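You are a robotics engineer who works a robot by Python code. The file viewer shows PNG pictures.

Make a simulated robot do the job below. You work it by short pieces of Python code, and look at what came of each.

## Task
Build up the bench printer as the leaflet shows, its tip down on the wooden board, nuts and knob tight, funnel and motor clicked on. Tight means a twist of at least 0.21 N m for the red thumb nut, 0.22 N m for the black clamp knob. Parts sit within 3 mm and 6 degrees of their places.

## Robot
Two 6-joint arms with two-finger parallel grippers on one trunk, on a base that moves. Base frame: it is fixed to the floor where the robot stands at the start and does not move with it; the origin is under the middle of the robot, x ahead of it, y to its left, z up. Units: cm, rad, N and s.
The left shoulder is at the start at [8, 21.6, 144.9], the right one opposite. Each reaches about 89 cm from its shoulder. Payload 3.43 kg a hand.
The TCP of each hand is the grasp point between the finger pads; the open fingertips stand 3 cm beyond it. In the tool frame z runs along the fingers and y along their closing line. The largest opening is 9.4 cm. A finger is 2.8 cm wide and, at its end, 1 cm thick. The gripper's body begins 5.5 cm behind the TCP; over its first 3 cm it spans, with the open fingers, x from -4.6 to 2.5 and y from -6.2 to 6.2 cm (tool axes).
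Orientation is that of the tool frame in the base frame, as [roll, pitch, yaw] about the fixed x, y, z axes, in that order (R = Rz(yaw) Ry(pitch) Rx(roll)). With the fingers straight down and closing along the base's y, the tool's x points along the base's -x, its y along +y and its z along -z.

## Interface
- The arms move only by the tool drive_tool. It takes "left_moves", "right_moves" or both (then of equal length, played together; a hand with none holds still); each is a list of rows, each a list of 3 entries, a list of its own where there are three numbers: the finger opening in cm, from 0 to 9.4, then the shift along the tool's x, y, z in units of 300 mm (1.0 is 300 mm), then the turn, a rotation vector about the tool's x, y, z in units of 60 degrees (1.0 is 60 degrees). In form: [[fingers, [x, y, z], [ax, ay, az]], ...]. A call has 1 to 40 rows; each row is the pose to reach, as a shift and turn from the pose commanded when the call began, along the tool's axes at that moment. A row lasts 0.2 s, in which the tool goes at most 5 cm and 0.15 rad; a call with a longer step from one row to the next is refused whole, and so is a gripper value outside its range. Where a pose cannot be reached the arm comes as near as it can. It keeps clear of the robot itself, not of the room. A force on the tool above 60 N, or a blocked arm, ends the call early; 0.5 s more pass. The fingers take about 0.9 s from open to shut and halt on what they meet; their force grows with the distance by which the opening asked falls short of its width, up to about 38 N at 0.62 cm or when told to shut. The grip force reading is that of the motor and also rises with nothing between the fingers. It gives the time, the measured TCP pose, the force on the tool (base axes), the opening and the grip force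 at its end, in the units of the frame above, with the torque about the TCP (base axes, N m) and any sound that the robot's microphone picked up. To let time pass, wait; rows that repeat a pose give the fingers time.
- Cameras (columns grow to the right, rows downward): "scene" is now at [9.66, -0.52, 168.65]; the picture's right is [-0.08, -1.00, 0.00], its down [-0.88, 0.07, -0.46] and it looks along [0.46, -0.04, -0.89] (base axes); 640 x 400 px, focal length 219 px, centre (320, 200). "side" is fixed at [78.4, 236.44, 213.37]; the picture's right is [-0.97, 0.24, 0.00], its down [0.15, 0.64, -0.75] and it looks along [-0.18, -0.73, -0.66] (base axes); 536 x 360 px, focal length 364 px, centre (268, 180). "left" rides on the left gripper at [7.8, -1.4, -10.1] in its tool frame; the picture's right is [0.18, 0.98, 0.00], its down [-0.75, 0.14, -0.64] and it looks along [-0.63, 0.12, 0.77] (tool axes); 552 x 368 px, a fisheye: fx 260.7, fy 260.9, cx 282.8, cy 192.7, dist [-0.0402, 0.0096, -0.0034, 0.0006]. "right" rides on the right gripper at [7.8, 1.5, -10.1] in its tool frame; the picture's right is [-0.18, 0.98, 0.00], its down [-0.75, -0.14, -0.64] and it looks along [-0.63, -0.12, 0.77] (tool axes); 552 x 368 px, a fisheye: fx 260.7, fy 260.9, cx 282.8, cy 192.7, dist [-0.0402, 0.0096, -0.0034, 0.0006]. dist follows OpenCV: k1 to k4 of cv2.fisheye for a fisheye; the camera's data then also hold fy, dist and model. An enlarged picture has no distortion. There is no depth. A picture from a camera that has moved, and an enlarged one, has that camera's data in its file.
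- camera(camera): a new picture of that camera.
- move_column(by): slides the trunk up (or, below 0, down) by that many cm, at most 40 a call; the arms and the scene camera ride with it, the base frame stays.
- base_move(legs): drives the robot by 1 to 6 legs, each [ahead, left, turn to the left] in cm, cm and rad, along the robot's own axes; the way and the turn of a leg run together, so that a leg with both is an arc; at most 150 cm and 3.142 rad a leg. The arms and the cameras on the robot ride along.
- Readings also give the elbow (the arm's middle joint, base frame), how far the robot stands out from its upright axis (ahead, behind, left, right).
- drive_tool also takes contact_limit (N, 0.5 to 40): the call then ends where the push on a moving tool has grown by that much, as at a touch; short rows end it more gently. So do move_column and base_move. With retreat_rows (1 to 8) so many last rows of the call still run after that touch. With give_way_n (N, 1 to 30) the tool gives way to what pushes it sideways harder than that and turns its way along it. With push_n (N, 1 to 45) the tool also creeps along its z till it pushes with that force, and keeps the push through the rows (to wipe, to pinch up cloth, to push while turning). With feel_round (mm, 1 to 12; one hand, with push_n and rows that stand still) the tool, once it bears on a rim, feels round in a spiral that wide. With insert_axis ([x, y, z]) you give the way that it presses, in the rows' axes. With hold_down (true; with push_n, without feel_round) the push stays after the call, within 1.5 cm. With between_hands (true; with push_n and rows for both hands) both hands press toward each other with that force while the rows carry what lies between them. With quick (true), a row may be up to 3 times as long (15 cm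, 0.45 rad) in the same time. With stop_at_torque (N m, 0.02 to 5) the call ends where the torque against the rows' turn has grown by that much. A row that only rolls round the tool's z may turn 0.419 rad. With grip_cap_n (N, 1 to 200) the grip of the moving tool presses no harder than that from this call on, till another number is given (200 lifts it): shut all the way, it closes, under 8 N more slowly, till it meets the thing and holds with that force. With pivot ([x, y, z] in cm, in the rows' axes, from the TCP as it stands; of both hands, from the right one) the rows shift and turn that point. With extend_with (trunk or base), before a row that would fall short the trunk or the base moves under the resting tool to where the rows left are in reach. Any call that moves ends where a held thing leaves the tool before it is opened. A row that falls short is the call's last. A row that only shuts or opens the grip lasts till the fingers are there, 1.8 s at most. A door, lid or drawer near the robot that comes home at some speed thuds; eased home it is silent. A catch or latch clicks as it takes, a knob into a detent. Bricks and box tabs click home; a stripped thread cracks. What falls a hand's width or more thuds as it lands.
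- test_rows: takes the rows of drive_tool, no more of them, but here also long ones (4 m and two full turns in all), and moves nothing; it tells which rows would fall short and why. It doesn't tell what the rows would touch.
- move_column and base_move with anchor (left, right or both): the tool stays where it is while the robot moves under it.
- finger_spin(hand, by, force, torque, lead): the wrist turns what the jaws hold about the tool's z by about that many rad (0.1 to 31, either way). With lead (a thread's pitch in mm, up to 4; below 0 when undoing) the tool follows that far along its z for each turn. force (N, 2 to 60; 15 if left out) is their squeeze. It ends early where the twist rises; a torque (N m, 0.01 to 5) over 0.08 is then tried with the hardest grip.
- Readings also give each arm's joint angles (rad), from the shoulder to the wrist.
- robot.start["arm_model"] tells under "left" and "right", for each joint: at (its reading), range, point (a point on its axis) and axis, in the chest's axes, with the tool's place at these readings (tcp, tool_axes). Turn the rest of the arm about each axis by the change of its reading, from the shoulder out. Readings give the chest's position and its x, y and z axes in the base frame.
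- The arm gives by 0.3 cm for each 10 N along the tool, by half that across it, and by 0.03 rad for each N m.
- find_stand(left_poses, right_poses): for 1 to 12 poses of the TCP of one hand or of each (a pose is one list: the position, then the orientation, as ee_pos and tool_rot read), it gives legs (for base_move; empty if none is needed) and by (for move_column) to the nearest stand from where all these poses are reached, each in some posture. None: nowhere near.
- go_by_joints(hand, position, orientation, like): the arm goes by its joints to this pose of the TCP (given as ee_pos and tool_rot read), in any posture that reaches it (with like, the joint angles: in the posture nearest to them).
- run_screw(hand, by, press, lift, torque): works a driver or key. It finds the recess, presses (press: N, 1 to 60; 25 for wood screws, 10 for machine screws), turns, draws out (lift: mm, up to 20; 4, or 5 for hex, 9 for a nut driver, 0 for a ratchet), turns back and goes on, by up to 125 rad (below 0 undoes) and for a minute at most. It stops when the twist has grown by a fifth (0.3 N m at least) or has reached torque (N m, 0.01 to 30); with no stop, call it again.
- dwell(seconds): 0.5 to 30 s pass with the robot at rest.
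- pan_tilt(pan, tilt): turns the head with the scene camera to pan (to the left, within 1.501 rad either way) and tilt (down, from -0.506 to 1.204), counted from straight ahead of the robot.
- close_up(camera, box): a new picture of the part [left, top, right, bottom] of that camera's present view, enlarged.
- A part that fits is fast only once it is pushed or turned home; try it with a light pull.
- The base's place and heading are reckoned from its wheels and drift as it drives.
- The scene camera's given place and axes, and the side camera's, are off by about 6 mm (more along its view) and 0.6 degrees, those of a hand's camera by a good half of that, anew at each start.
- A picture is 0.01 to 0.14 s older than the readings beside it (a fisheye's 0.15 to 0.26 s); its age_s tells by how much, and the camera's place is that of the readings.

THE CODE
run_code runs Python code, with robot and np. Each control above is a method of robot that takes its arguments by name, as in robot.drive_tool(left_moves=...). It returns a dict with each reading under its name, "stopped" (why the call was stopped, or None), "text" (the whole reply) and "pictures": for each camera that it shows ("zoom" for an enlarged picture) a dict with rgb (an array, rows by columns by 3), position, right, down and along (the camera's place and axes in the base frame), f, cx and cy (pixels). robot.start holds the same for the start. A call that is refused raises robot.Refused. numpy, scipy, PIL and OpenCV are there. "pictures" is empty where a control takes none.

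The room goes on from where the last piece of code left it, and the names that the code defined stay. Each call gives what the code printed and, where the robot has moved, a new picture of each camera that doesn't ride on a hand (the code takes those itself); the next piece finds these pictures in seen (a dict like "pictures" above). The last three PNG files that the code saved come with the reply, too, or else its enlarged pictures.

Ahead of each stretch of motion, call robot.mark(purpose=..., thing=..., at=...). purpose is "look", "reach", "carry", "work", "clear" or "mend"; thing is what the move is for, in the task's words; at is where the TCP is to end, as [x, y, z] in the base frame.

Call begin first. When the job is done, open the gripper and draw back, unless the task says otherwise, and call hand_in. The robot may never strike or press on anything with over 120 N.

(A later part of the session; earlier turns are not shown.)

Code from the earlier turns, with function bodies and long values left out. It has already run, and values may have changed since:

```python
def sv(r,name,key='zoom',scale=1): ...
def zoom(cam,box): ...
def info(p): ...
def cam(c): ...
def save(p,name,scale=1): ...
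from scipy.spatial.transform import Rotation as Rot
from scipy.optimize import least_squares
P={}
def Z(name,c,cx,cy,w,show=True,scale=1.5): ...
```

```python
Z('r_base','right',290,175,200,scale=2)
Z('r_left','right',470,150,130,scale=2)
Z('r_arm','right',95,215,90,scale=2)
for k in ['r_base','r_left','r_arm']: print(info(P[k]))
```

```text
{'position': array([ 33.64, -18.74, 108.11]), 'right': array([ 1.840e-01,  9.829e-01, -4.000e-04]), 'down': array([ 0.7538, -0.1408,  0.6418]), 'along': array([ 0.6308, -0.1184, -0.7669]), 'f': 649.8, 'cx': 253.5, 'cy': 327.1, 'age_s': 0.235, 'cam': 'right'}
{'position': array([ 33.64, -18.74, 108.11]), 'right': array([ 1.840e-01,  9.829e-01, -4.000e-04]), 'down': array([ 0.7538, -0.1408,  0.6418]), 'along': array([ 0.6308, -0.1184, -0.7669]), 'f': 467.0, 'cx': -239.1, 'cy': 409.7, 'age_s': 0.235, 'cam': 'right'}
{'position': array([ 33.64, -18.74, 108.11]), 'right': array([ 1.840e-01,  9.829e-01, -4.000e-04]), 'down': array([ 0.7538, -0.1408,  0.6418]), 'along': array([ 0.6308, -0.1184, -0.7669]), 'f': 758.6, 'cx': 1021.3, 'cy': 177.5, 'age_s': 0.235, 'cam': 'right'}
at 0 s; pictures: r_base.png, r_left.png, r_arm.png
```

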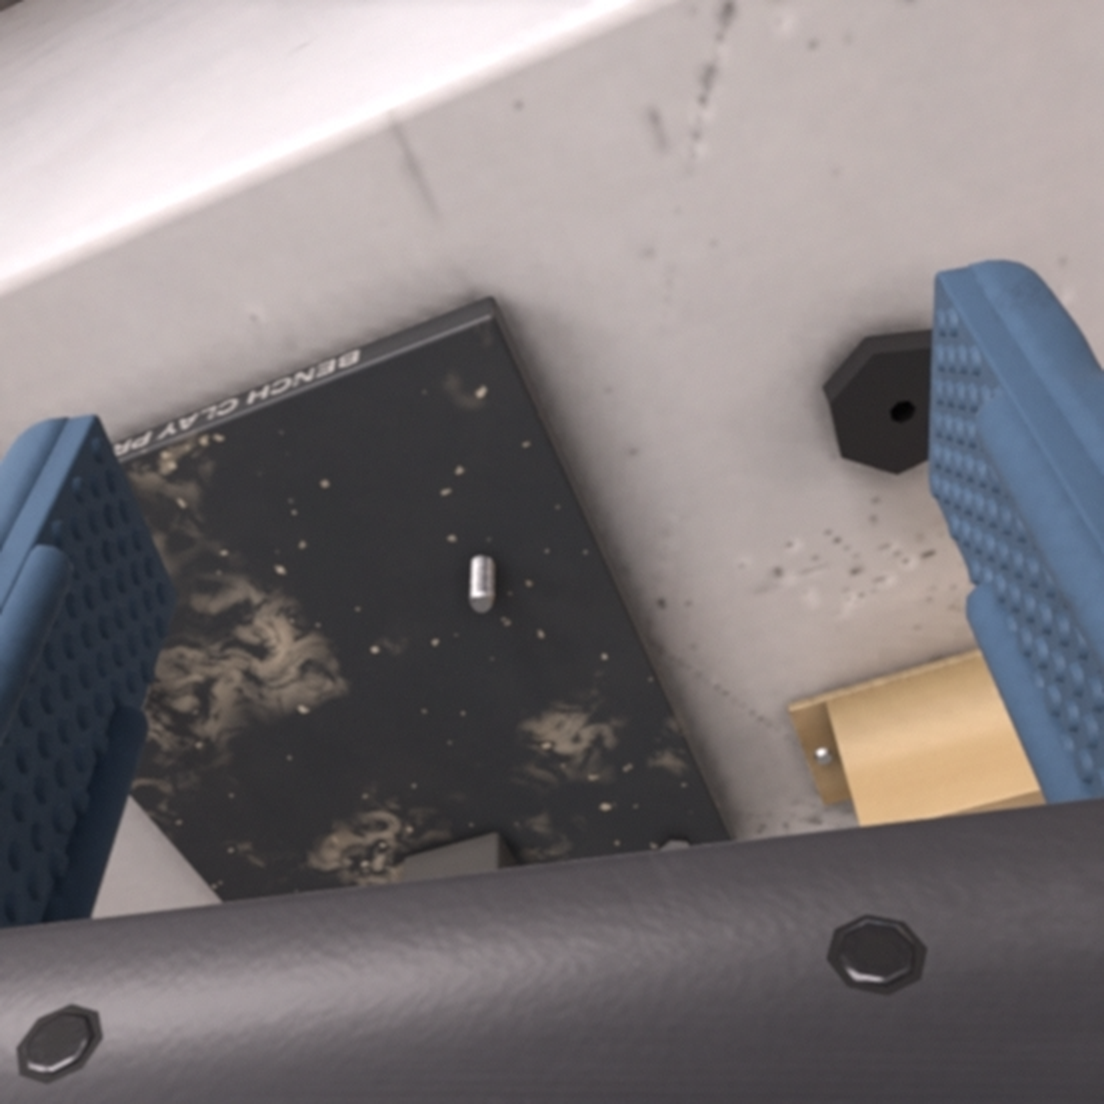

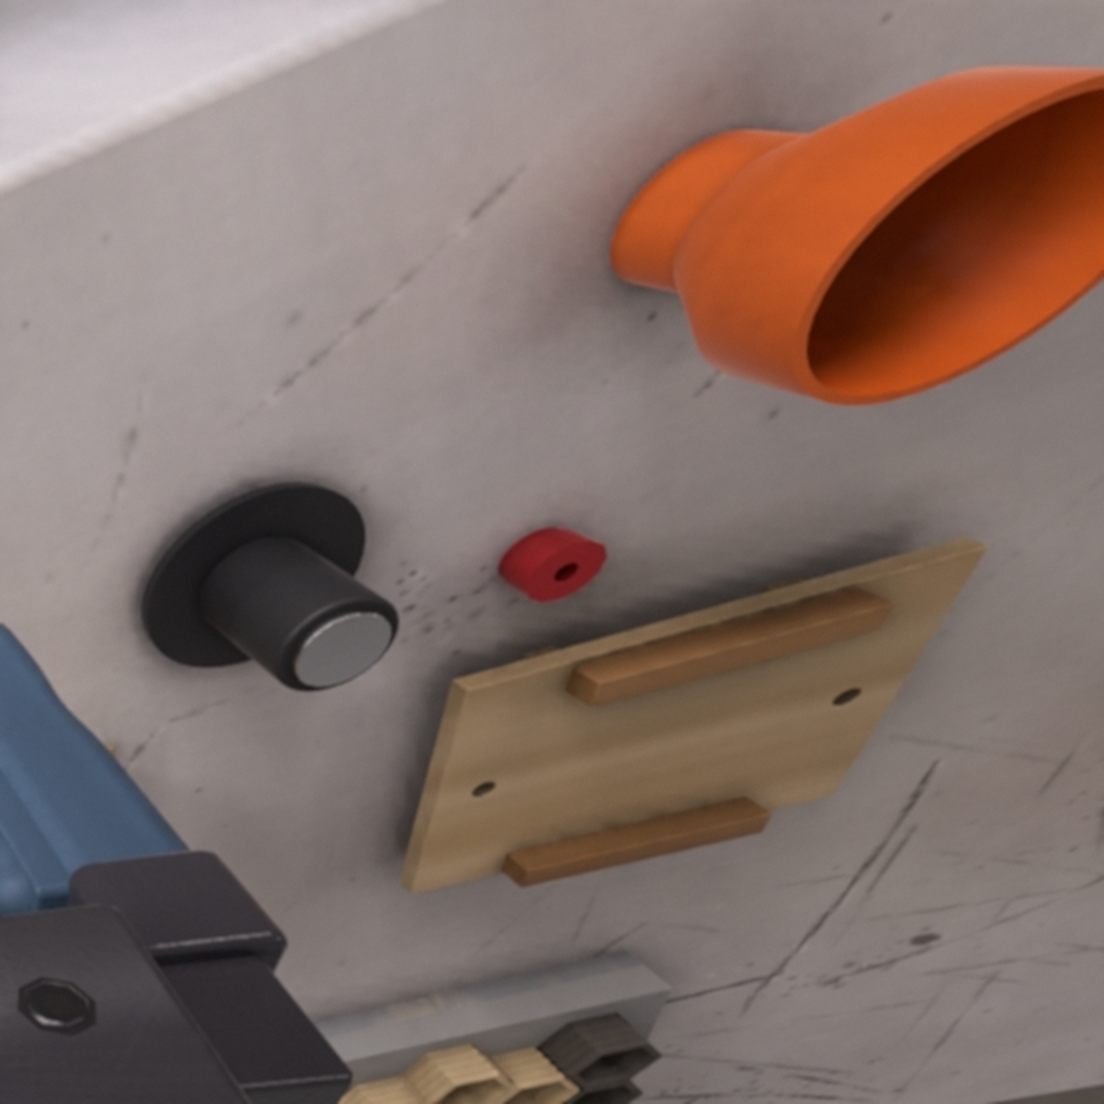

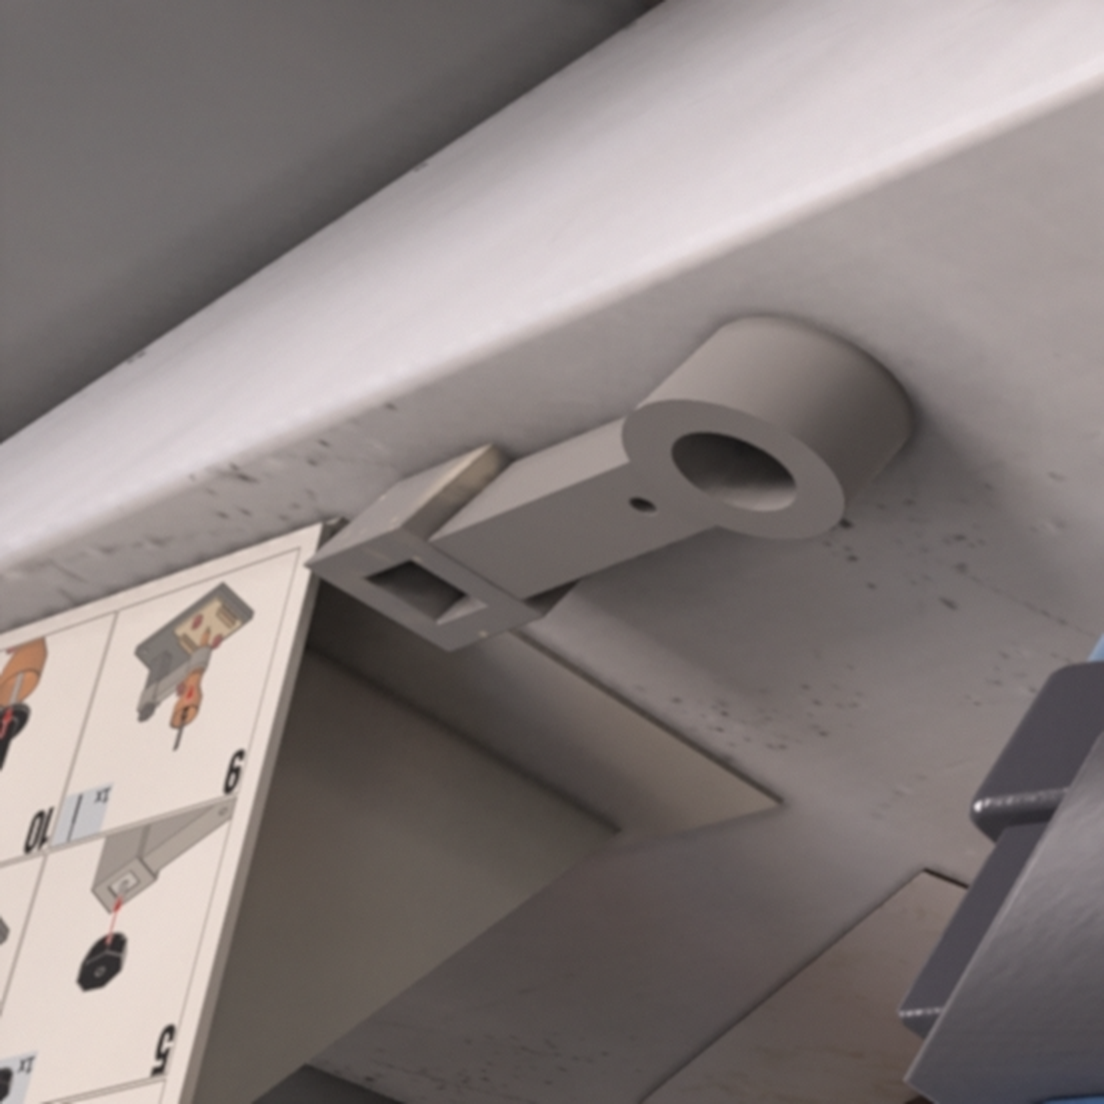

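```python
Z('d_board','side',212,140,44,scale=2)
Z('l_col','left',55,110,90,scale=2)
Z('s_col','scene',362,167,54,scale=2)
```

```text
at 0 s; pictures: d_board.png, l_col.png, s_col.png
```

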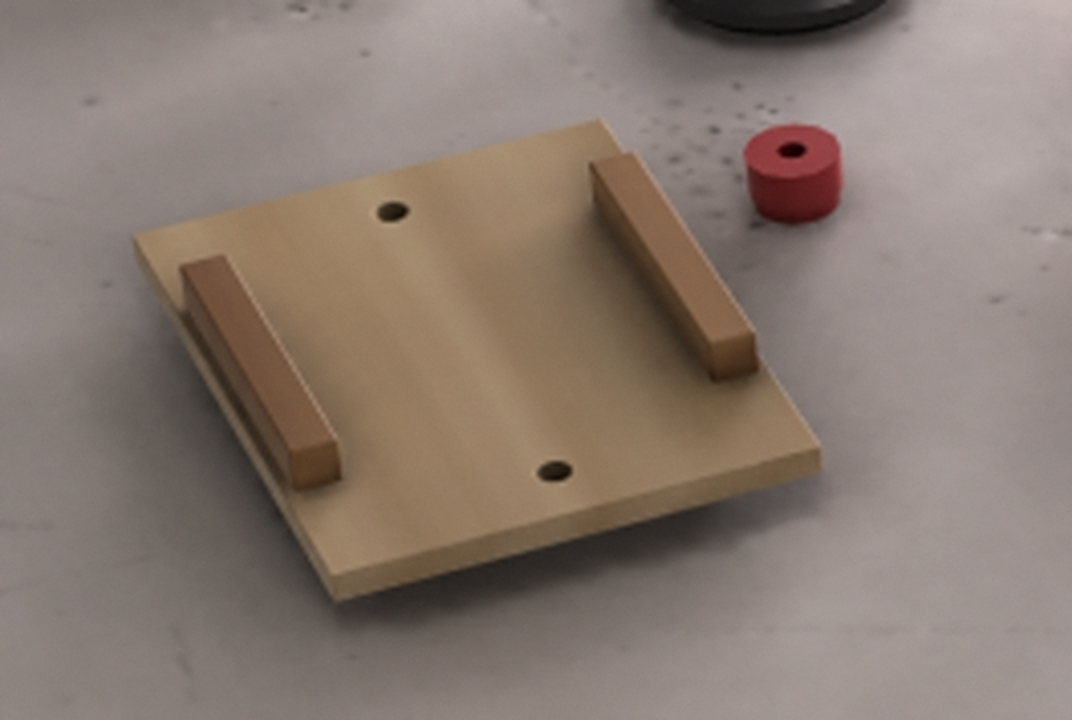

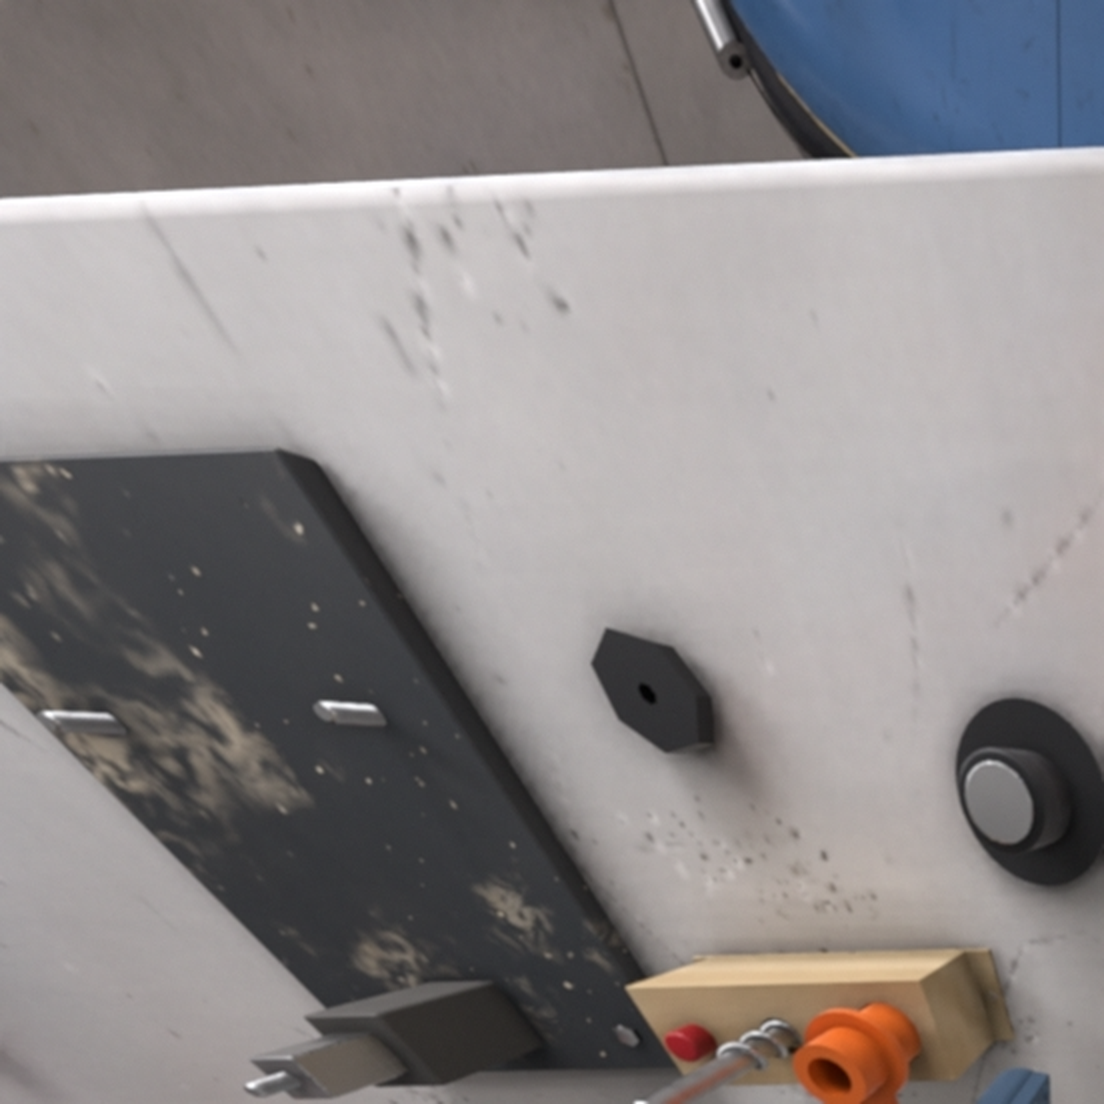

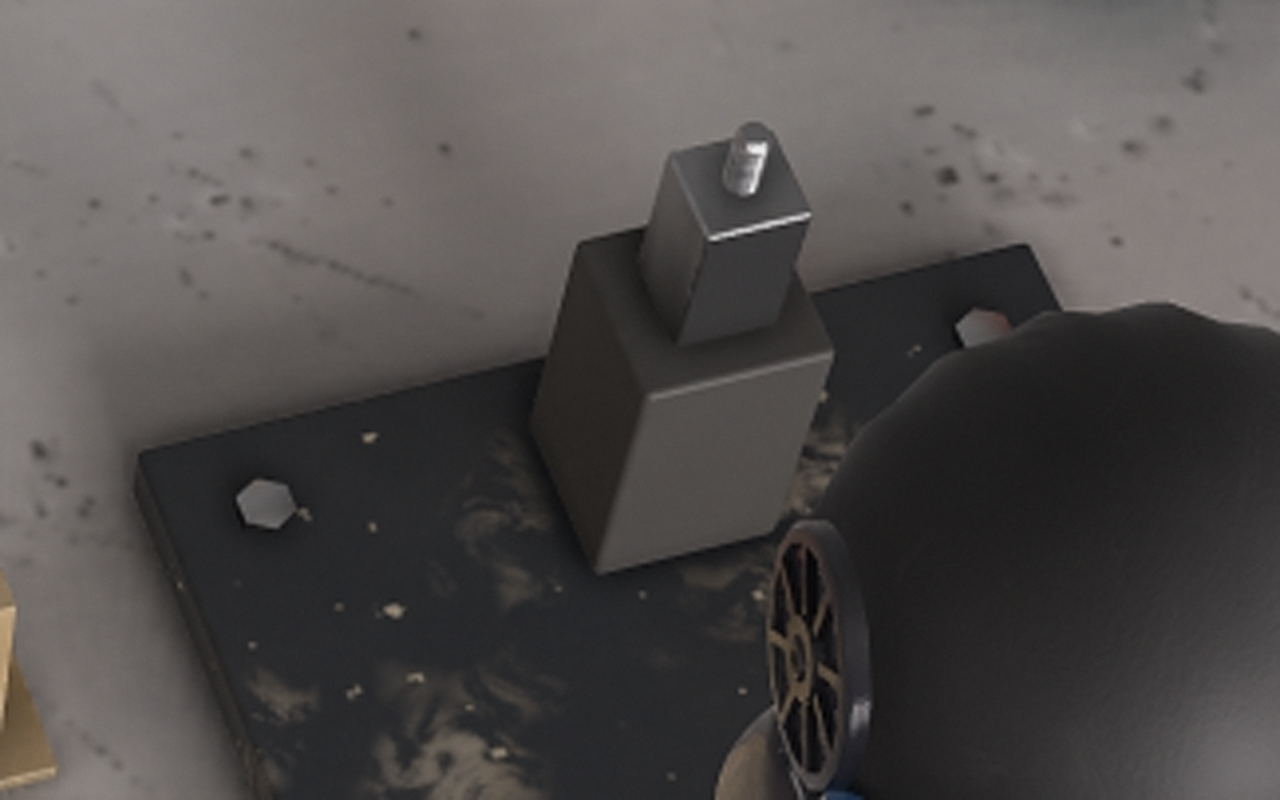

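```python
np.set_printoptions(precision=3,suppress=True,linewidth=160)
CAL={c:np.zeros(6) for c in ['scene','side','left','right']}
def pose(p,cal=None):
    cal=CAL if cal is None else cal
    R=np.array([p['right'],p['down'],p['along']]).T
    U,_,Vt=np.linalg.svd(R);R=U@Vt
    e=cal[p['cam']]
    return p['position']+R@e[:3], R@Rot.from_rotvec(e[3:]).as_matrix()
def proj(n,X,cal=None,s=2):
    p=P[n];c,R=pose(p,cal);q=(np.asarray(X,float)-c)@R
    return s*(q[...,:2]/q[...,2:]*p['f']+np.array([p['cx'],p['cy']]))
def ray(n,uv,s=2):
    p=P[n];c,R=pose(p);d=R@np.array([(uv[0]/s-p['cx'])/p['f'],(uv[1]/s-p['cy'])/p['f'],1]);return c,d/np.linalg.norm(d)
def atz(n,uv,z,s=2):
    c,d=ray(n,uv,s);return c+d*(z-c[2])/d[2]
def tri(o):
    A=np.zeros((3,3));b=np.zeros(3)
    for n,uv in o.items():
        c,d=ray(n,uv);M=np.eye(3)-np.outer(d,d);A+=M;b+=M@c
    return np.linalg.solve(A,b)
OBS={
'nutL':dict(s_left=(454,397),d_mid=(578,467),d_board=(792,150),l_board=(353,348),r_left=(566,572)),
'bhR':dict(s_left=(431,158.5),d_mid=(302,509),d_board=(392.5,211.5),l_board=(333,738.5),r_left=(483.5,789)),
'bhL':dict(d_mid=(413.5,688.5),d_board=(554.5,471),l_board=(731.5,730),r_left=(846.5,696)),
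'bNR':dict(s_left=(504,279),d_mid=(446,447),d_board=(601,119),l_board=(262,528),r_left=(466,690)),
'bFR':dict(s_left=(450,26),d_mid=(125,527),d_board=(133,236),l_board=(290,913),r_left=(413,892)),
'bNL':dict(d_board=(821,446),d_mid=(597,671),l_board=(832,514),r_left=(986,547)),
'bFL':dict(d_board=(335,575),l_board=(754,905),r_left=(834,794)),
'knob':dict(s_base=(210,656),s_left=(1191.5,400),d_base=(851,566),d_mid=(527,89.5),l_rack=(467.5,122),l_col=(647,692),r_base=(902,411)),
'motor':dict(s_left=(731,355.5),d_mid=(560,206),l_rack=(1010,290),l_col=(999,802),r_left=(344,649)),
'auger':dict(s_rack=(672,113),s_base=(46,102),d_base=(446,302),l_rack=(462,769)),
'barrel':dict(s_rack=(406,277),d_base=(512,474),l_rack=(748,712),l_col=(830,1076)),
'tab':dict(s_rack=(369,198),d_base=(408,562),d_mid=(140,85),l_rack=(840,795)),
'rNL':dict(s_rack=(334,551),d_mid=(334,160),l_rack=(889,567),s_left=(846,150)),
'rNR':dict(s_rack=(991,394),l_rack=(435,577),l_col=(627,987),s_base=(250,282)),
'rFR':dict(s_rack=(920,208),d_base=(346,479),s_base=(205,163)),
'rFL':dict(s_rack=(277,358),d_mid=(202,188),l_rack=(942,719)),
'cstud':dict(s_col=(754,133),s_base=(650,26),d_base=(275,132),d_arm=(391,629),l_col=(251,1088)),
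'studL':dict(d_base=(712,357),r_base=(481,603),l_col=(320,710)),
'studR':dict(d_base=(603,213),l_col=(47,718)),
'pNL':dict(d_base=(942,406),r_base=(495,316),l_col=(279,450),s_base=(543,768)),
'pFL':dict(s_col=(141,453),s_base=(319,199),d_base=(303,551)),
'pFR':dict(s_col=(1028,243),s_base=(798,85),d_base=(151,316)),
'boltL':dict(s_col=(266,502),s_rack=(1203,307),l_rack=(433,651),l_col=(625,1035)),
'ahole':dict(s_arm=(643,557.5),d_arm=(697,385),r_arm=(642.5,504.5)),
'aring':dict(s_arm=(536.5,585),r_arm=(734,470)),
'aFL':dict(s_arm=(810,446),r_arm=(543,613),d_arm=(589,323)),
'aFR':dict(s_arm=(927,414),r_arm=(449,651),d_arm=(556,284)),
'aNR':dict(s_arm=(1007,526),r_arm=(308,566),d_arm=(654,266)),
'aNL':dict(s_arm=(887,560),r_arm=(397,529),d_arm=(688,305)),
'nutR':dict(s_arm=(371.5,63.5),d_arm=(174,497)),
'leafc':dict(s_arm=(762,145),d_arm=(245,378),r_arm=(781,801)),
'sp1':dict(s_col=(394,610),s_base=(456,284),l_rack=(345,573),l_col=(568,986),r_base=(605,806)),
'sp2':dict(r_base=(481,391),l_col=(298,527),s_base=(558,710),d_base=(881,403)),
'pin':dict(s_rack=(865,287),l_rack=(517,668),d_base=(432,455)),
}
X={}
EXTRA=[]
def bundle(verbose=True):
    cams=list(CAL);names=list(OBS)
    x0=np.concatenate([CAL[c] for c in cams]+[X[n] if n in X else tri(OBS[n]) for n in names])
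    sig={'scene':[.4,.4,.7,.007,.007,.007],'side':[.4,.4,.7,.007,.007,.007],'left':[.22,.22,.35,.004,.004,.004],'right':[.22,.22,.35,.004,.004,.004]}
    pics=sorted({k for o in OBS.values() for k in o})
    idx={k:[i for i,n in enumerate(names) if k in OBS[n]] for k in pics}
    uv={k:np.array([OBS[names[i]][k] for i in idx[k]],float) for k in pics}
    nc=6*len(cams)
    def f(x):
        cal={c:x[6*i:6*i+6] for i,c in enumerate(cams)};XX=x[nc:].reshape(-1,3)
        r=[cal[c]/sig[c] for c in cams]
        for k in pics: r.append(((proj(k,XX[idx[k]],cal)-uv[k])/1.5).ravel())
        D=dict(zip(names,XX))
        for e in EXTRA: r.append(np.atleast_1d(e(D,cal)))
        return np.concatenate(r)
    s=least_squares(f,x0,loss='soft_l1',f_scale=2,x_scale='jac')
    C=np.linalg.inv(s.jac.T@s.jac);sd=np.sqrt(np.diag(C))
    for i,c in enumerate(cams):
        CAL[c]=s.x[6*i:6*i+6]; print(c,CAL[c][:3],np.degrees(CAL[c][3:]),'sd',sd[6*i:6*i+3],np.degrees(sd[6*i+3:6*i+6]))
    for i,n in enumerate(names):
        X[n]=s.x[nc+3*i:nc+3*i+3]
        if verbose is True or (verbose and n in verbose): print(n,X[n],sd[nc+3*i:nc+3*i+3],{k:round(float(np.linalg.norm(proj(k,X[n])-v)),1) for k,v in OBS[n].items()})
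bundle()
```

```text
scene [ 0.15   0.394 -0.619] [-0.055 -0.16  -0.594] sd [0.244 0.272 0.305] [0.166 0.133 0.099]
side [-0.167 -0.071  0.362] [-0.133  0.119  0.149] sd [0.361 0.359 0.659] [0.091 0.099 0.159]
left [0.128 0.13  0.496] [ 0.264  0.069 -0.045] sd [0.161 0.166 0.256] [0.166 0.121 0.099]
right [-0.088 -0.024 -0.223] [-0.232  0.022 -0.061] sd [0.175 0.171 0.273] [0.177 0.102 0.1  ]
nutL [58.459 21.024 71.618] [0.249 0.188 0.254] {'s_left': 0.7, 'd_mid': 0.4, 'd_board': 0.2, 'l_board': 0.2, 'r_left': 0.8}
bhR [70.006 22.356 72.243] [0.258 0.193 0.257] {'s_left': 0.4, 'd_mid': 0.9, 'd_board': 0.6, 'l_board': 0.5, 'r_left': 0.3}
bhL [67.137 36.033 72.238] [0.258 0.206 0.249] {'d_mid': 1.5, 'd_board': 0.5, 'l_board': 0.7, 'r_left': 0.7}
bNR [63.662 19.004 72.18 ] [0.252 0.188 0.256] {'s_left': 1.4, 'd_mid': 1.1, 'd_board': 1.3, 'l_board': 0.8, 'r_left': 0.4}
bFR [77.212 21.864 72.232] [0.265 0.198 0.261] {'s_left': 2.6, 'd_mid': 0.9, 'd_board': 1.3, 'l_board': 0.6, 'r_left': 2.6}
bNL [59.947 36.531 72.197] [0.253 0.205 0.247] {'d_board': 1.6, 'd_mid': 0.4, 'l_board': 0.6, 'r_left': 1.3}
bFL [73.487 39.435 72.288] [0.266 0.213 0.252] {'d_board': 0.6, 'l_board': 1.1, 'r_left': 0.6}
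knob [ 56.183 -10.242  71.619] [0.249 0.184 0.278] {'s_base': 0.6, 's_left': 0.3, 'd_base': 0.5, 'd_mid': 1.0, 'l_rack': 0.6, 'l_col': 0.9, 'r_base': 0.5}
motor [56.937  8.733 76.774] [0.24  0.177 0.257] {'s_left': 0.4, 'd_mid': 2.0, 'l_rack': 1.3, 'l_col': 0.2, 'r_left': 0.7}
auger [70.716 -4.837 87.839] [0.242 0.176 0.256] {'s_rack': 1.3, 's_base': 0.1, 'd_base': 0.8, 'l_rack': 2.0}
barrel [69.373  1.519 83.919] [0.243 0.177 0.257] {'s_rack': 0.4, 'd_base': 0.8, 'l_rack': 1.1, 'l_col': 1.4}
tab [73.636  2.394 81.319] [0.25  0.181 0.26 ] {'s_rack': 0.3, 'd_base': 0.2, 'd_mid': 0.5, 'l_rack': 0.6}
rNL [66.034  3.767 77.356] [0.248 0.18  0.264] {'s_rack': 0.5, 'd_mid': 1.3, 'l_rack': 1.3, 's_left': 0.5}
rNR [ 69.487 -12.745  77.404] [0.255 0.19  0.281] {'s_rack': 0.2, 'l_rack': 0.9, 'l_col': 0.6, 's_base': 0.9}
rFR [ 75.243 -11.508  77.413] [0.261 0.192 0.279] {'s_rack': 0.6, 'd_base': 0.1, 's_base': 0.7}
rFL [71.707  4.988 77.506] [0.254 0.183 0.266] {'s_rack': 0.6, 'd_mid': 0.7, 'l_rack': 0.3}
cstud [ 75.715 -28.268  83.956] [0.26  0.206 0.283] {'s_col': 1.3, 's_base': 0.2, 'd_base': 0.6, 'd_arm': 1.0, 'l_col': 1.6}
studL [ 59.664 -24.598  73.821] [0.254 0.203 0.292] {'d_base': 1.0, 'r_base': 0.3, 'l_col': 0.8}
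studR [ 62.566 -38.386  73.661] [0.266 0.407 0.371] {'d_base': 0.7, 'l_col': 0.8}
pNL [ 50.728 -22.4    71.454] [0.25  0.194 0.293] {'d_base': 1.9, 'r_base': 0.6, 'l_col': 1.2, 's_base': 0.5}
pFL [ 77.29  -16.827  71.558] [0.271 0.203 0.294] {'s_col': 0.5, 's_base': 0.4, 'd_base': 0.6}
pFR [ 81.898 -38.181  71.471] [0.286 0.24  0.32 ] {'s_col': 0.7, 's_base': 0.4, 'd_base': 1.1}
boltL [ 75.403 -19.395  72.086] [0.272 0.205 0.303] {'s_col': 0.5, 's_rack': 0.7, 'l_rack': 0.4, 'l_col': 0.3}
ahole [ 59.936 -69.822  73.912] [0.284 0.327 0.354] {'s_arm': 0.8, 'd_arm': 0.6, 'r_arm': 0.3}
aring [ 59.052 -65.659  73.995] [0.29  0.328 0.362] {'s_arm': 0.8, 'r_arm': 0.7}
aFL [ 64.061 -77.401  73.923] [0.294 0.357 0.367] {'s_arm': 1.0, 'r_arm': 1.9, 'd_arm': 1.5}
aFR [ 65.101 -82.106  73.995] [0.299 0.377 0.372] {'s_arm': 0.7, 'r_arm': 1.0, 'd_arm': 0.8}
aNR [ 60.449 -83.233  73.857] [0.296 0.384 0.373] {'s_arm': 1.4, 'r_arm': 1.3, 'd_arm': 0.4}
aNL [ 59.32  -78.379  74.   ] [0.291 0.363 0.367] {'s_arm': 2.0, 'r_arm': 2.0, 'd_arm': 1.6}
nutR [ 83.877 -68.369  71.817] [0.31  0.331 0.363] {'s_arm': 0.8, 'd_arm': 0.9}
leafc [ 80.019 -83.565  70.262] [0.319 0.384 0.387] {'s_arm': 0.7, 'd_arm': 0.9, 'r_arm': 1.3}
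sp1 [ 72.7   -22.028  71.521] [0.269 0.205 0.301] {'s_col': 0.3, 's_base': 0.9, 'l_rack': 0.7, 'l_col': 1.3, 'r_base': 0.3}
sp2 [ 53.09  -23.318  71.503] [0.251 0.196 0.293] {'r_base': 0.4, 'l_col': 0.4, 's_base': 0.8, 'd_base': 0.2}
pin [71.822 -9.758 78.994] [0.255 0.189 0.274] {'s_rack': 1.1, 'l_rack': 1.9, 'd_base': 1.8}
at 0 s; pictures: none, as the robot has not moved
```

```python
Z('d_robot','side',290,100,300,scale=2)
Z('r_floor','right',300,60,250,scale=2)
Z('s_floor','scene',400,235,320,scale=2)
th=np.radians(12);U=np.array([np.cos(th),np.sin(th),0]);V=np.array([-np.sin(th),np.cos(th),0])
def uvz(p): return np.array([p@U,p@V,p[2]])
for n in X: print(n,uvz(X[n]))
for n,uv in [('l_col',(0,200)),('l_col',(1100,148)),('s_arm',(430,800)),('s_arm',(1280,568)),('s_left',(1280,722))]: print(uvz(atz(n,uv,70)))
print('funnel',uvz(tri(dict(s_left=(431,626),d_mid=(872,278)))))
```

```text
Traceback (most recent call last):
  File "code10", line 1, in <module>
    Z('d_robot','side',290,100,300,scale=2)
    ~^^^^^^^^^^^^^^^^^^^^^^^^^^^^^^^^^^^^^^
  File "code4", line 6, in Z
    p=zoom(c,[cx-w/2,cy-w*asp/2,cx+w/2,cy+w*asp/2]); p['cam']=c; P[name]=p
  File "code2", line 3, in zoom
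    r=robot.close_up(camera=cam,box=box); return r['pictures']['zoom']
Refused: -0.7462686567164241 is not a number from 0 to 360
at 0 s; pictures: none, as the robot has not moved
```

```python
SZ={'scene':(640,400),'side':(536,360),'left':(552,368),'right':(552,368)}
ST=dict(robot.start)
def Z(name,c,cx,cy,w,show=True,scale=2):
    W,H=SZ[c];h=w*H/W if c in('scene','side') else w
    h=min(h,H);w=min(w,W)
    cx=np.clip(cx,w/2,W-w/2);cy=np.clip(cy,h/2,H-h/2)
    p=zoom(c,[float(max(0,cx-w/2)),float(max(0,cy-h/2)),float(min(W,cx+w/2)),float(min(H,cy+h/2))]); p['cam']=c; P[name]=p
    p['st']={k:v for k,v in ST.items() if k not in('pictures','text','arm_model')}
    if show: save(p,name+'.png',scale)
    return p
def info(p): return {k:v for k,v in p.items() if k not in('rgb','st')}
Z('d_robot','side',290,100,300)
Z('r_floor','right',300,60,250)
Z('s_floor','scene',400,235,320)
th=np.radians(12);U=np.array([np.cos(th),np.sin(th),0]);V=np.array([-np.sin(th),np.cos(th),0])
def uvz(p): return np.array([p@U,p@V,p[2]])
for n in X: print(n,uvz(X[n]))
for n,uv in [('l_col',(0,200)),('l_col',(1100,148)),('s_arm',(430,800)),('s_arm',(1280,568)),('s_left',(1280,722))]: print(uvz(atz(n,uv,70)))
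print('funnel',uvz(tri(dict(s_left=(431,626),d_mid=(872,278)))))
```

```text
nutL [61.553  8.41  71.618]
bhR [73.124  7.313 72.243]
bhL [73.161 21.287 72.238]
bNR [66.222  5.353 72.18 ]
bFR [80.07   5.333 72.232]
bNL [66.232 23.268 72.197]
bFL [80.08  23.295 72.288]
knob [ 52.826 -21.699  71.619]
motor [57.508 -3.296 76.774]
auger [ 68.165 -19.434  87.839]
barrel [ 68.173 -12.938  83.919]
tab [ 72.524 -12.968  81.319]
rNL [ 65.375 -10.045  77.356]
rNR [ 65.319 -26.913  77.404]
rFR [ 71.206 -26.9    77.413]
rFL [ 71.177 -10.029  77.506]
cstud [ 68.183 -43.392  83.956]
studL [ 53.246 -36.465  73.821]
studR [ 53.218 -50.555  73.661]
pNL [ 44.962 -32.457  71.454]
pFL [ 72.102 -32.528  71.558]
pFR [ 72.17  -54.374  71.471]
boltL [ 69.723 -34.648  72.086]
ahole [ 44.11  -80.758  73.912]
aring [ 44.11  -76.502  73.995]
aFL [ 46.568 -89.029  73.923]
aFR [ 46.608 -93.847  73.995]
aNR [ 41.823 -93.982  73.857]
aNL [ 41.728 -88.999  74.   ]
nutR [ 67.829 -84.314  71.817]
leafc [ 60.896 -98.376  70.262]
sp1 [ 66.532 -36.662  71.521]
sp2 [ 47.082 -33.847  71.503]
pin [ 68.224 -24.477  78.994]
[ 38.683 -38.29   70.   ]
[38.671  3.903 70.   ]
[ 38.876 -71.442  70.   ]
[  38.812 -106.285   70.   ]
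[ 38.693 -21.107  70.   ]
funnel [48.636 10.165 78.233]
at 0 s; pictures: d_robot.png, r_floor.png, s_floor.png
```

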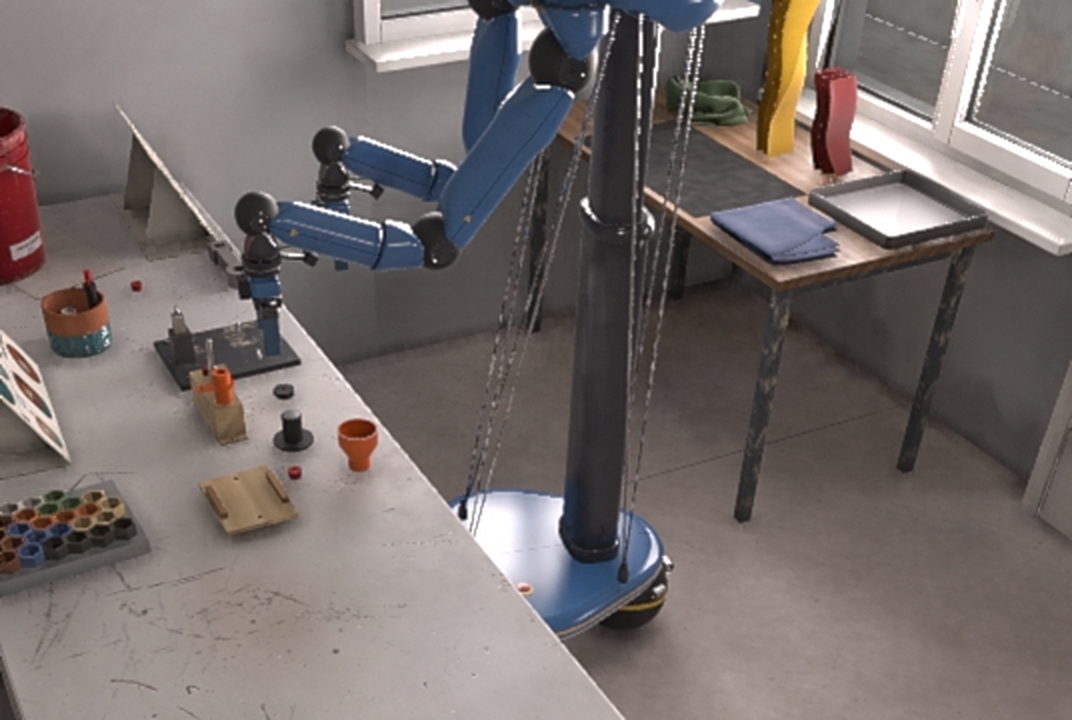

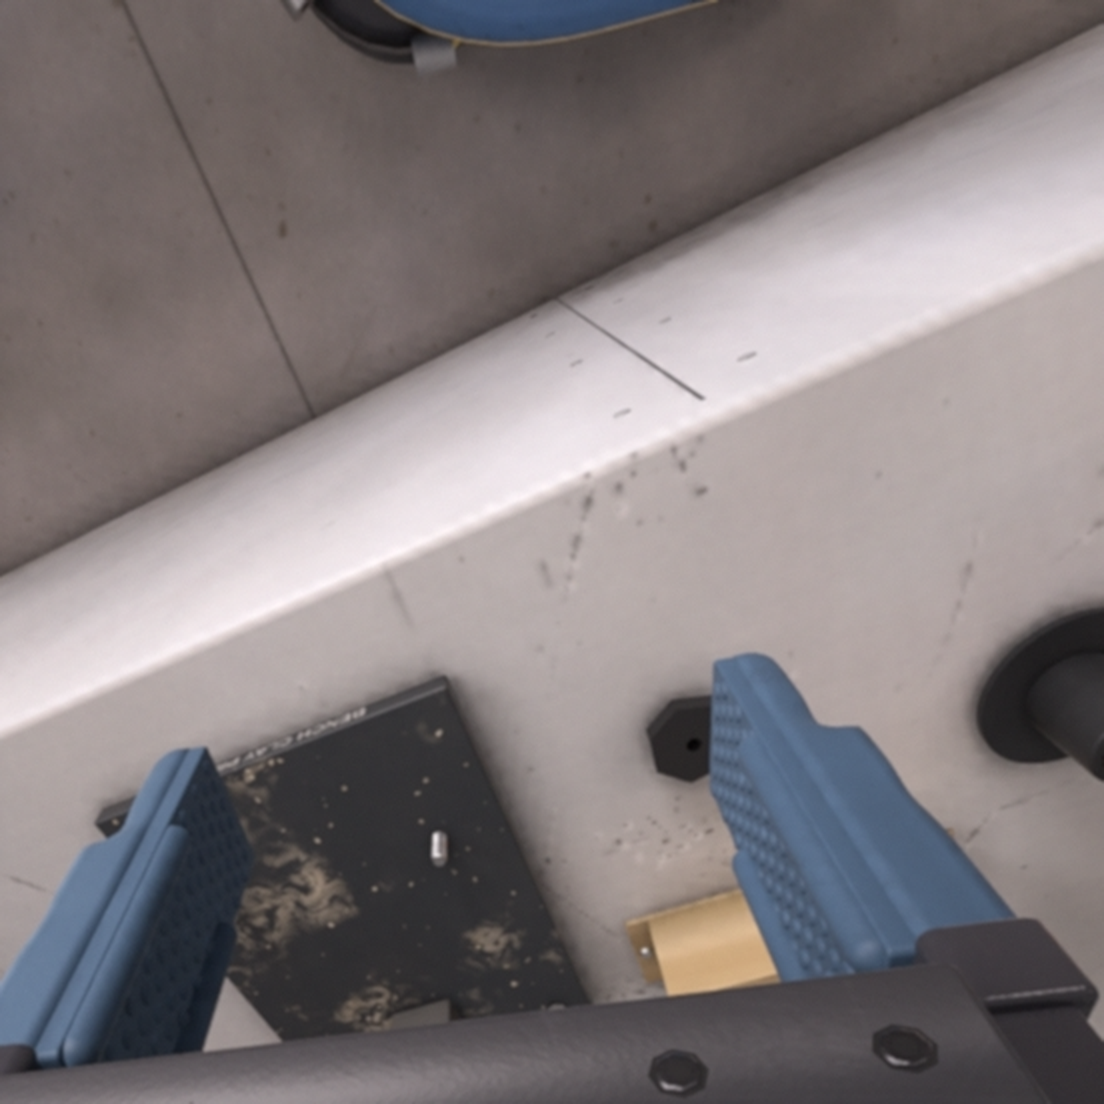

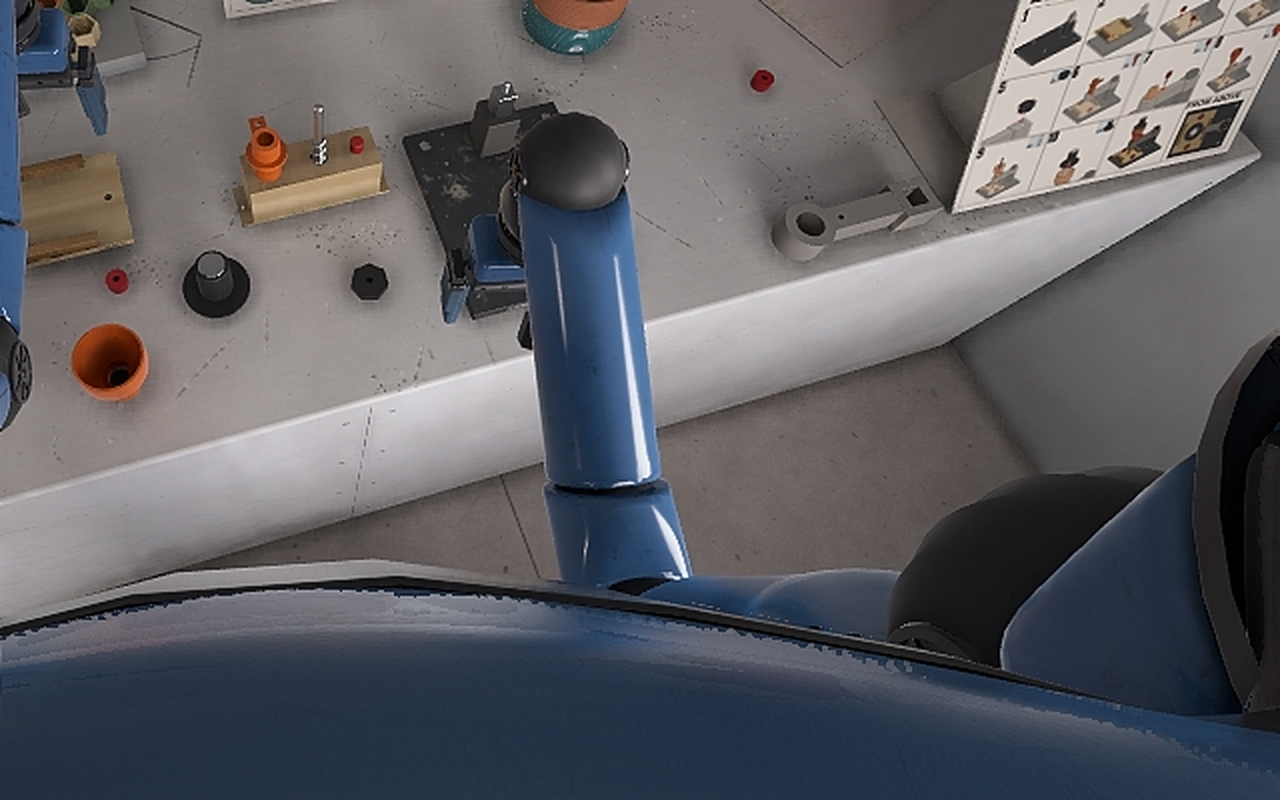

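```python
for uv,z in [((433,70),10),((433,70),20),((500,45),25),((715,2),25),((315,415),0),((1100,28),0)]: print(atz('r_floor',uv,z),uvz(atz('r_floor',uv,z)))
print('wall',uvz(atz('s_floor',(950,343),0)),'table legs',uvz(atz('d_robot',(742,518),0)),uvz(atz('d_robot',(532,330),0)))
def W(u,v,z): return U*u+V*v+np.array([0,0,z])
AM=robot.start['arm_model']
def fk(h,q):
    m=AM[h];p=np.array(m['tcp']);R=np.array(m['tool_axes']).T
    pts=np.array(m['point'],float)
    for j in range(6,-1,-1):
        if j==2: continue
        r=Rot.from_rotvec(np.array(m['axis'][j])*(q[j]-m['at'][j])).as_matrix();o=np.array(m['point'][j])
        p=o+r@(p-o);R=r@R
        pts[j+1:]=o+(pts[j+1:]-o)@r.T
    return p,R,pts
def band(r):
    if r>66.5: return (1e3,-1e3)
    lo=-20.5-np.sqrt(67.2**2-r*r)
    hi=-20.5-(np.sqrt(max(36.43**2-(r-30.4)**2,0))-10.1)-0.5
    return lo,hi
T1={'left':[(67.2,14.3,75.5),(60,10,85),(47.3,-10,84),(47.3,-43.4,75.4),(47.3,-43.4,82),(61.55,8.4,73.3),(53.2,-36.4,75.4),(53.2,-36.4,82),(52.8,-21.7,73.3)],
    'right':[(67.8,-84.3,73.3),(53.2,-50.4,75.4),(53.2,-50.4,81),(44.1,-85,74.3),(44.1,-85,82),(61.7,-43.4,89),(68.2,-43.4,89)]}
T2={'left':[(48.6,10.2,78),(53.2,-43.4,95),(57.5,-3.3,76),(53.2,-43.4,102),(68.2,-12.9,84.5),(68.2,-12.9,93),(68.2,-19.4,96),(68.2,-24.5,80.7)],'right':[]}
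def hrange(T,u0,v0,hd):
    lo,hi=0,151
    for h,s in(('left',1),('right',-1)):
        a=hd-th;sh=np.array([u0+8*np.cos(a)-s*21.56*np.sin(a),v0+8*np.sin(a)+s*21.56*np.cos(a)])
        for t in T[h]:
            b=band(np.hypot(*(np.array(t[:2])-sh)));lo=max(lo,t[2]-b[1]);hi=min(hi,t[2]-b[0])
    return round(lo,1),round(hi,1)
for hd in (0,0.1,th):
  for u0 in (5,8,11):
    print(hd,u0,[(v0,hrange(T1,u0,v0,hd),hrange(T2,u0,v0,hd)) for v0 in(-28,-32,-36,-40)].__repr__().replace('np.float64',''))
```

```text
[ 22.806 -18.785  10.   ] [ 18.402 -23.116  10.   ]
[ 23.891 -18.786  20.   ] [ 19.463 -23.342  20.   ]
[ 24.087 -13.752  25.   ] [ 20.701 -18.459  25.   ]
[24.807  1.534 25.   ] [24.584 -3.657 25.   ]
[ 47.177 -38.34    0.   ] [ 38.175 -47.311   0.   ]
[30.457 43.053  0.   ] [38.742 35.779  0.   ]
wall [  38.59  -147.125    0.   ] table legs [-75.155 -18.321   0.   ] [ -74.616 -141.387    0.   ]
0 5 [(-28, (1073.3, -926.7), ((143.6), (142.1))), (-32, ((131.3), (104.2)), ((145.2), (143.4))), (-36, ((131.3), (111.9)), ((146.4), (144.4))), (-40, ((131.3), (116.5)), ((147.2), (144.9)))]
0 8 [(-28, ((131.2), (108.0)), ((144.8), (145.6))), (-32, ((131.2), (115.1)), ((146.2), (146.8))), (-36, ((131.2), (119.8)), ((147.3), (147.7))), (-40, ((131.3), (123.2)), ((148.0), (148.2)))]
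0 11 [(-28, ((131.8), (116.9)), ((145.9), (148.6))), (-32, ((131.4), (121.8)), ((147.1), (149.8))), (-36, ((130.9), (125.5)), ((148.0), (150.6))), (-40, ((131.1), (128.4)), ((148.6), 151))]
0.1 5 [(-28, (1073.3, -926.7), ((142.1), (139.0))), (-32, ((131.3), (112.3)), ((143.9), (140.5))), (-36, ((131.3), (117.6)), ((145.3), (141.6))), (-40, ((131.2), (121.4)), ((146.3), (142.3)))]
0.1 8 [(-28, ((131.5), (114.3)), ((143.5), (142.9))), (-32, ((131.3), (119.8)), ((145.2), (144.3))), (-36, ((131.3), (123.8)), ((146.4), (145.3))), (-40, ((131.3), (126.9)), ((147.3), (145.9)))]
0.1 11 [(-28, ((133.0), (121.0)), ((144.8), (146.2))), (-32, ((132.6), (125.3)), ((146.2), (147.5))), (-36, ((132.1), (128.7)), ((147.3), (148.5))), (-40, ((131.3), (131.4)), ((148.1), (149.1)))]
0.20943951023931956 5 [(-28, ((131.2), (111.3)), ((140.1), (135.0))), (-32, ((131.1), (117.6)), ((142.2), (136.9))), (-36, ((131.1), (122.0)), ((143.9), (138.2))), (-40, ((131.0), (118.5)), ((145.2), (139.0)))]
0.20943951023931956 8 [(-28, ((132.8), (118.8)), ((141.9), (139.5))), (-32, ((132.4), (123.6)), ((143.8), (141.1))), (-36, ((131.9), (127.2)), ((145.3), (142.3))), (-40, ((131.3), (124.7)), ((146.4), (143.1)))]
0.20943951023931956 11 [(-28, ((134.0), (124.3)), ((143.4), (143.3))), (-32, ((133.7), (128.3)), ((145.1), (144.8))), (-36, ((133.3), (131.5)), ((146.4), (145.9))), (-40, ((132.6), (129.5)), ((147.3), (146.6)))]
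at 0 s; pictures: none, as the robot has not moved
```

```python
LOG=[]
def upd(r,show=True):
    global ST
    ST=dict(r);LOG.append({k:v for k,v in r.items() if k!='pictures'})
    if show: print(r['text'])
    return r
for p in P.values(): p['ep']=0
t=W(8.8,-36,0)[:2]-np.array([0.06,0]);a=th
Vm=np.array([[np.sin(a)/a,-(1-np.cos(a))/a],[(1-np.cos(a))/a,np.sin(a)/a]]);leg=np.linalg.solve(Vm,t);print(leg)
robot.mark(purpose='reach',thing='wooden board',at=W(67.2,14.3,75.5).tolist())
r=upd(robot.base_move(legs=[[float(leg[0]),float(leg[1]),float(a)]]))
print(r['pictures'].keys())
```

```text
[ 12.478 -34.94 ]
clock: 6.5
left_ee_pos: [70.02, 2.7, 103.34]
left_tool_rot: [-3.141, -0.001, -2.96]
left_contact_force: [0.5, 0.4, 0.0]
left_ft_torque: [0.06, -0.06, 0.0]
left_gripper_width: 9.38
left_finger_force: 0.1
left_joint angles: [0.009, 0.541, 0.0, 1.401, 0.0, -1.941, -0.009]
left_elbow: [39.35, -3.15, 115.76]
right_ee_pos: [58.76, -42.35, 97.94]
right_tool_rot: [-3.141, -0.001, -2.959]
right_contact_force: [0.7, 0.0, 0.4]
right_ft_torque: [0.01, 0.04, 0.01]
right_gripper_width: 9.4
right_finger_force: 0.0
right_joint angles: [-0.042, -0.017, 0.0, 2.019, 0.0, -2.002, 0.042]
right_elbow: [28.88, -48.97, 108.71]
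trunk travel left (down, up): [-78.0, 6.0]
robot x, y, heading: [14.48, -30.07, 0.184]
stands out: [65.4, 38.2, 34.1, 37.6]
chest position: [14.29, -29.92, 144.95]
chest axes: [[0.9834, 0.1813, -0.0002], [-0.1813, 0.9834, 0.0], [0.0002, 0.0001, 1.0]]
head pan, tilt: [-0.079, 1.091]
stops so far: 1
stopped in leg 1: the robot was blocked (the scanner: something stands in the base's way); the commanded pose is now the measured one
dict_keys([])
at 7 s; pictures: scene, side
```

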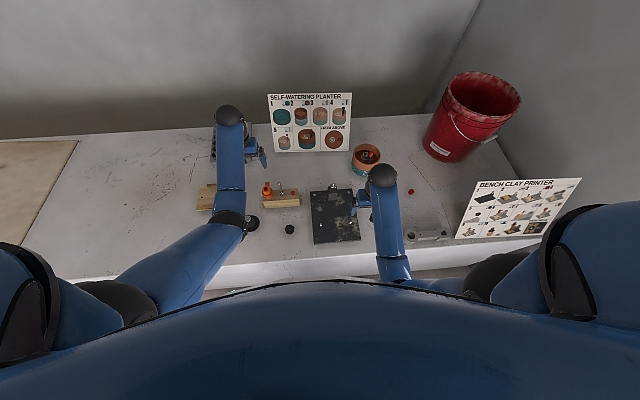

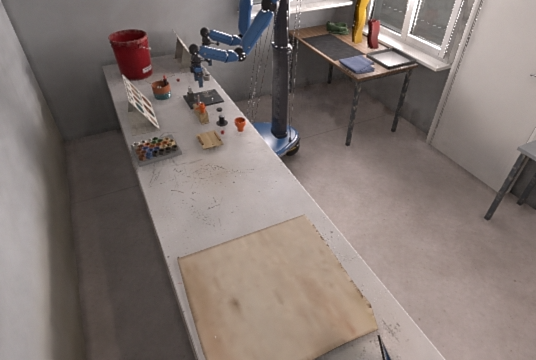

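```python
CAL['odo']=np.zeros(6)
def pose(p,cal=None):
    cal=CAL if cal is None else cal
    if 'R0' not in p:
        R=np.array([p['right'],p['down'],p['along']]).T
        U_,_,Vt=np.linalg.svd(R);p['R0']=U_@Vt
    R=p['R0'];e=cal[p['cam']]
    c,R=p['position']+R@e[:3], R@Rot.from_rotvec(e[3:]).as_matrix()
    if p.get('ep',1)==0 or p['cam']=='side':
        o=cal['odo'];Q=Rot.from_rotvec(o[3:]).as_matrix();O=np.array([60,-25,72.])
        c=O+Q@(c-O)+o[:3];R=Q@R
    return c,R
def ZA(name,c,pt,wcm,show=True,scale=2):
    "enlarged picture round a point"
    p=cam(c);p['cam']=c;C,R=pose(p);q=(np.asarray(pt,float)-C)@R
    if p.get('model')=='fisheye':
        r=np.hypot(q[0],q[1]);t=np.arctan2(r,q[2]);k=p['dist'];td=t*(1+k[0]*t**2+k[1]*t**4+k[2]*t**6+k[3]*t**8)
        uv=q[:2]/r*td*p['f'];w=wcm/np.linalg.norm(q)*p['f']
    else: uv=q[:2]/q[2]*p['f'];w=wcm/q[2]*p['f']
    return Z(name,c,uv[0]+p['cx'],uv[1]+p['cy'],w,show,scale)
ZA('s1_base','scene',W(59,-41,73),46);ZA('s1_rack','scene',W(62,-16,75),40);ZA('s1_arm','scene',W(56,-85,72),50)
for h in('left','right'):
    p=cam(h);Rt=Rot.from_euler('xyz',ST[h+'_tool_rot']).as_matrix()
    print(h,(p['position']-np.array(ST[h+'_ee_pos']))@Rt, np.array(ST['chest position'])+np.array(ST['chest axes']).T@fk(h,ST[h+'_joint angles'])[0]-ST[h+'_ee_pos'])
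print((P['s1_base']['position']-np.array(ST['chest position']))@np.array(ST['chest axes']).T,(P['s_base']['position']-np.array(robot.start['chest position'])))
```

```text
left [ 7.798 -1.504 -9.801] [0.03  0.072 0.044]
right [  7.861   1.423 -10.203] [-0.08   0.115  0.143]
[ 9.622 -0.565 23.702] [ 9.6  -0.52 23.83]
at 7 s; pictures: s1_base.png, s1_rack.png, s1_arm.png
```

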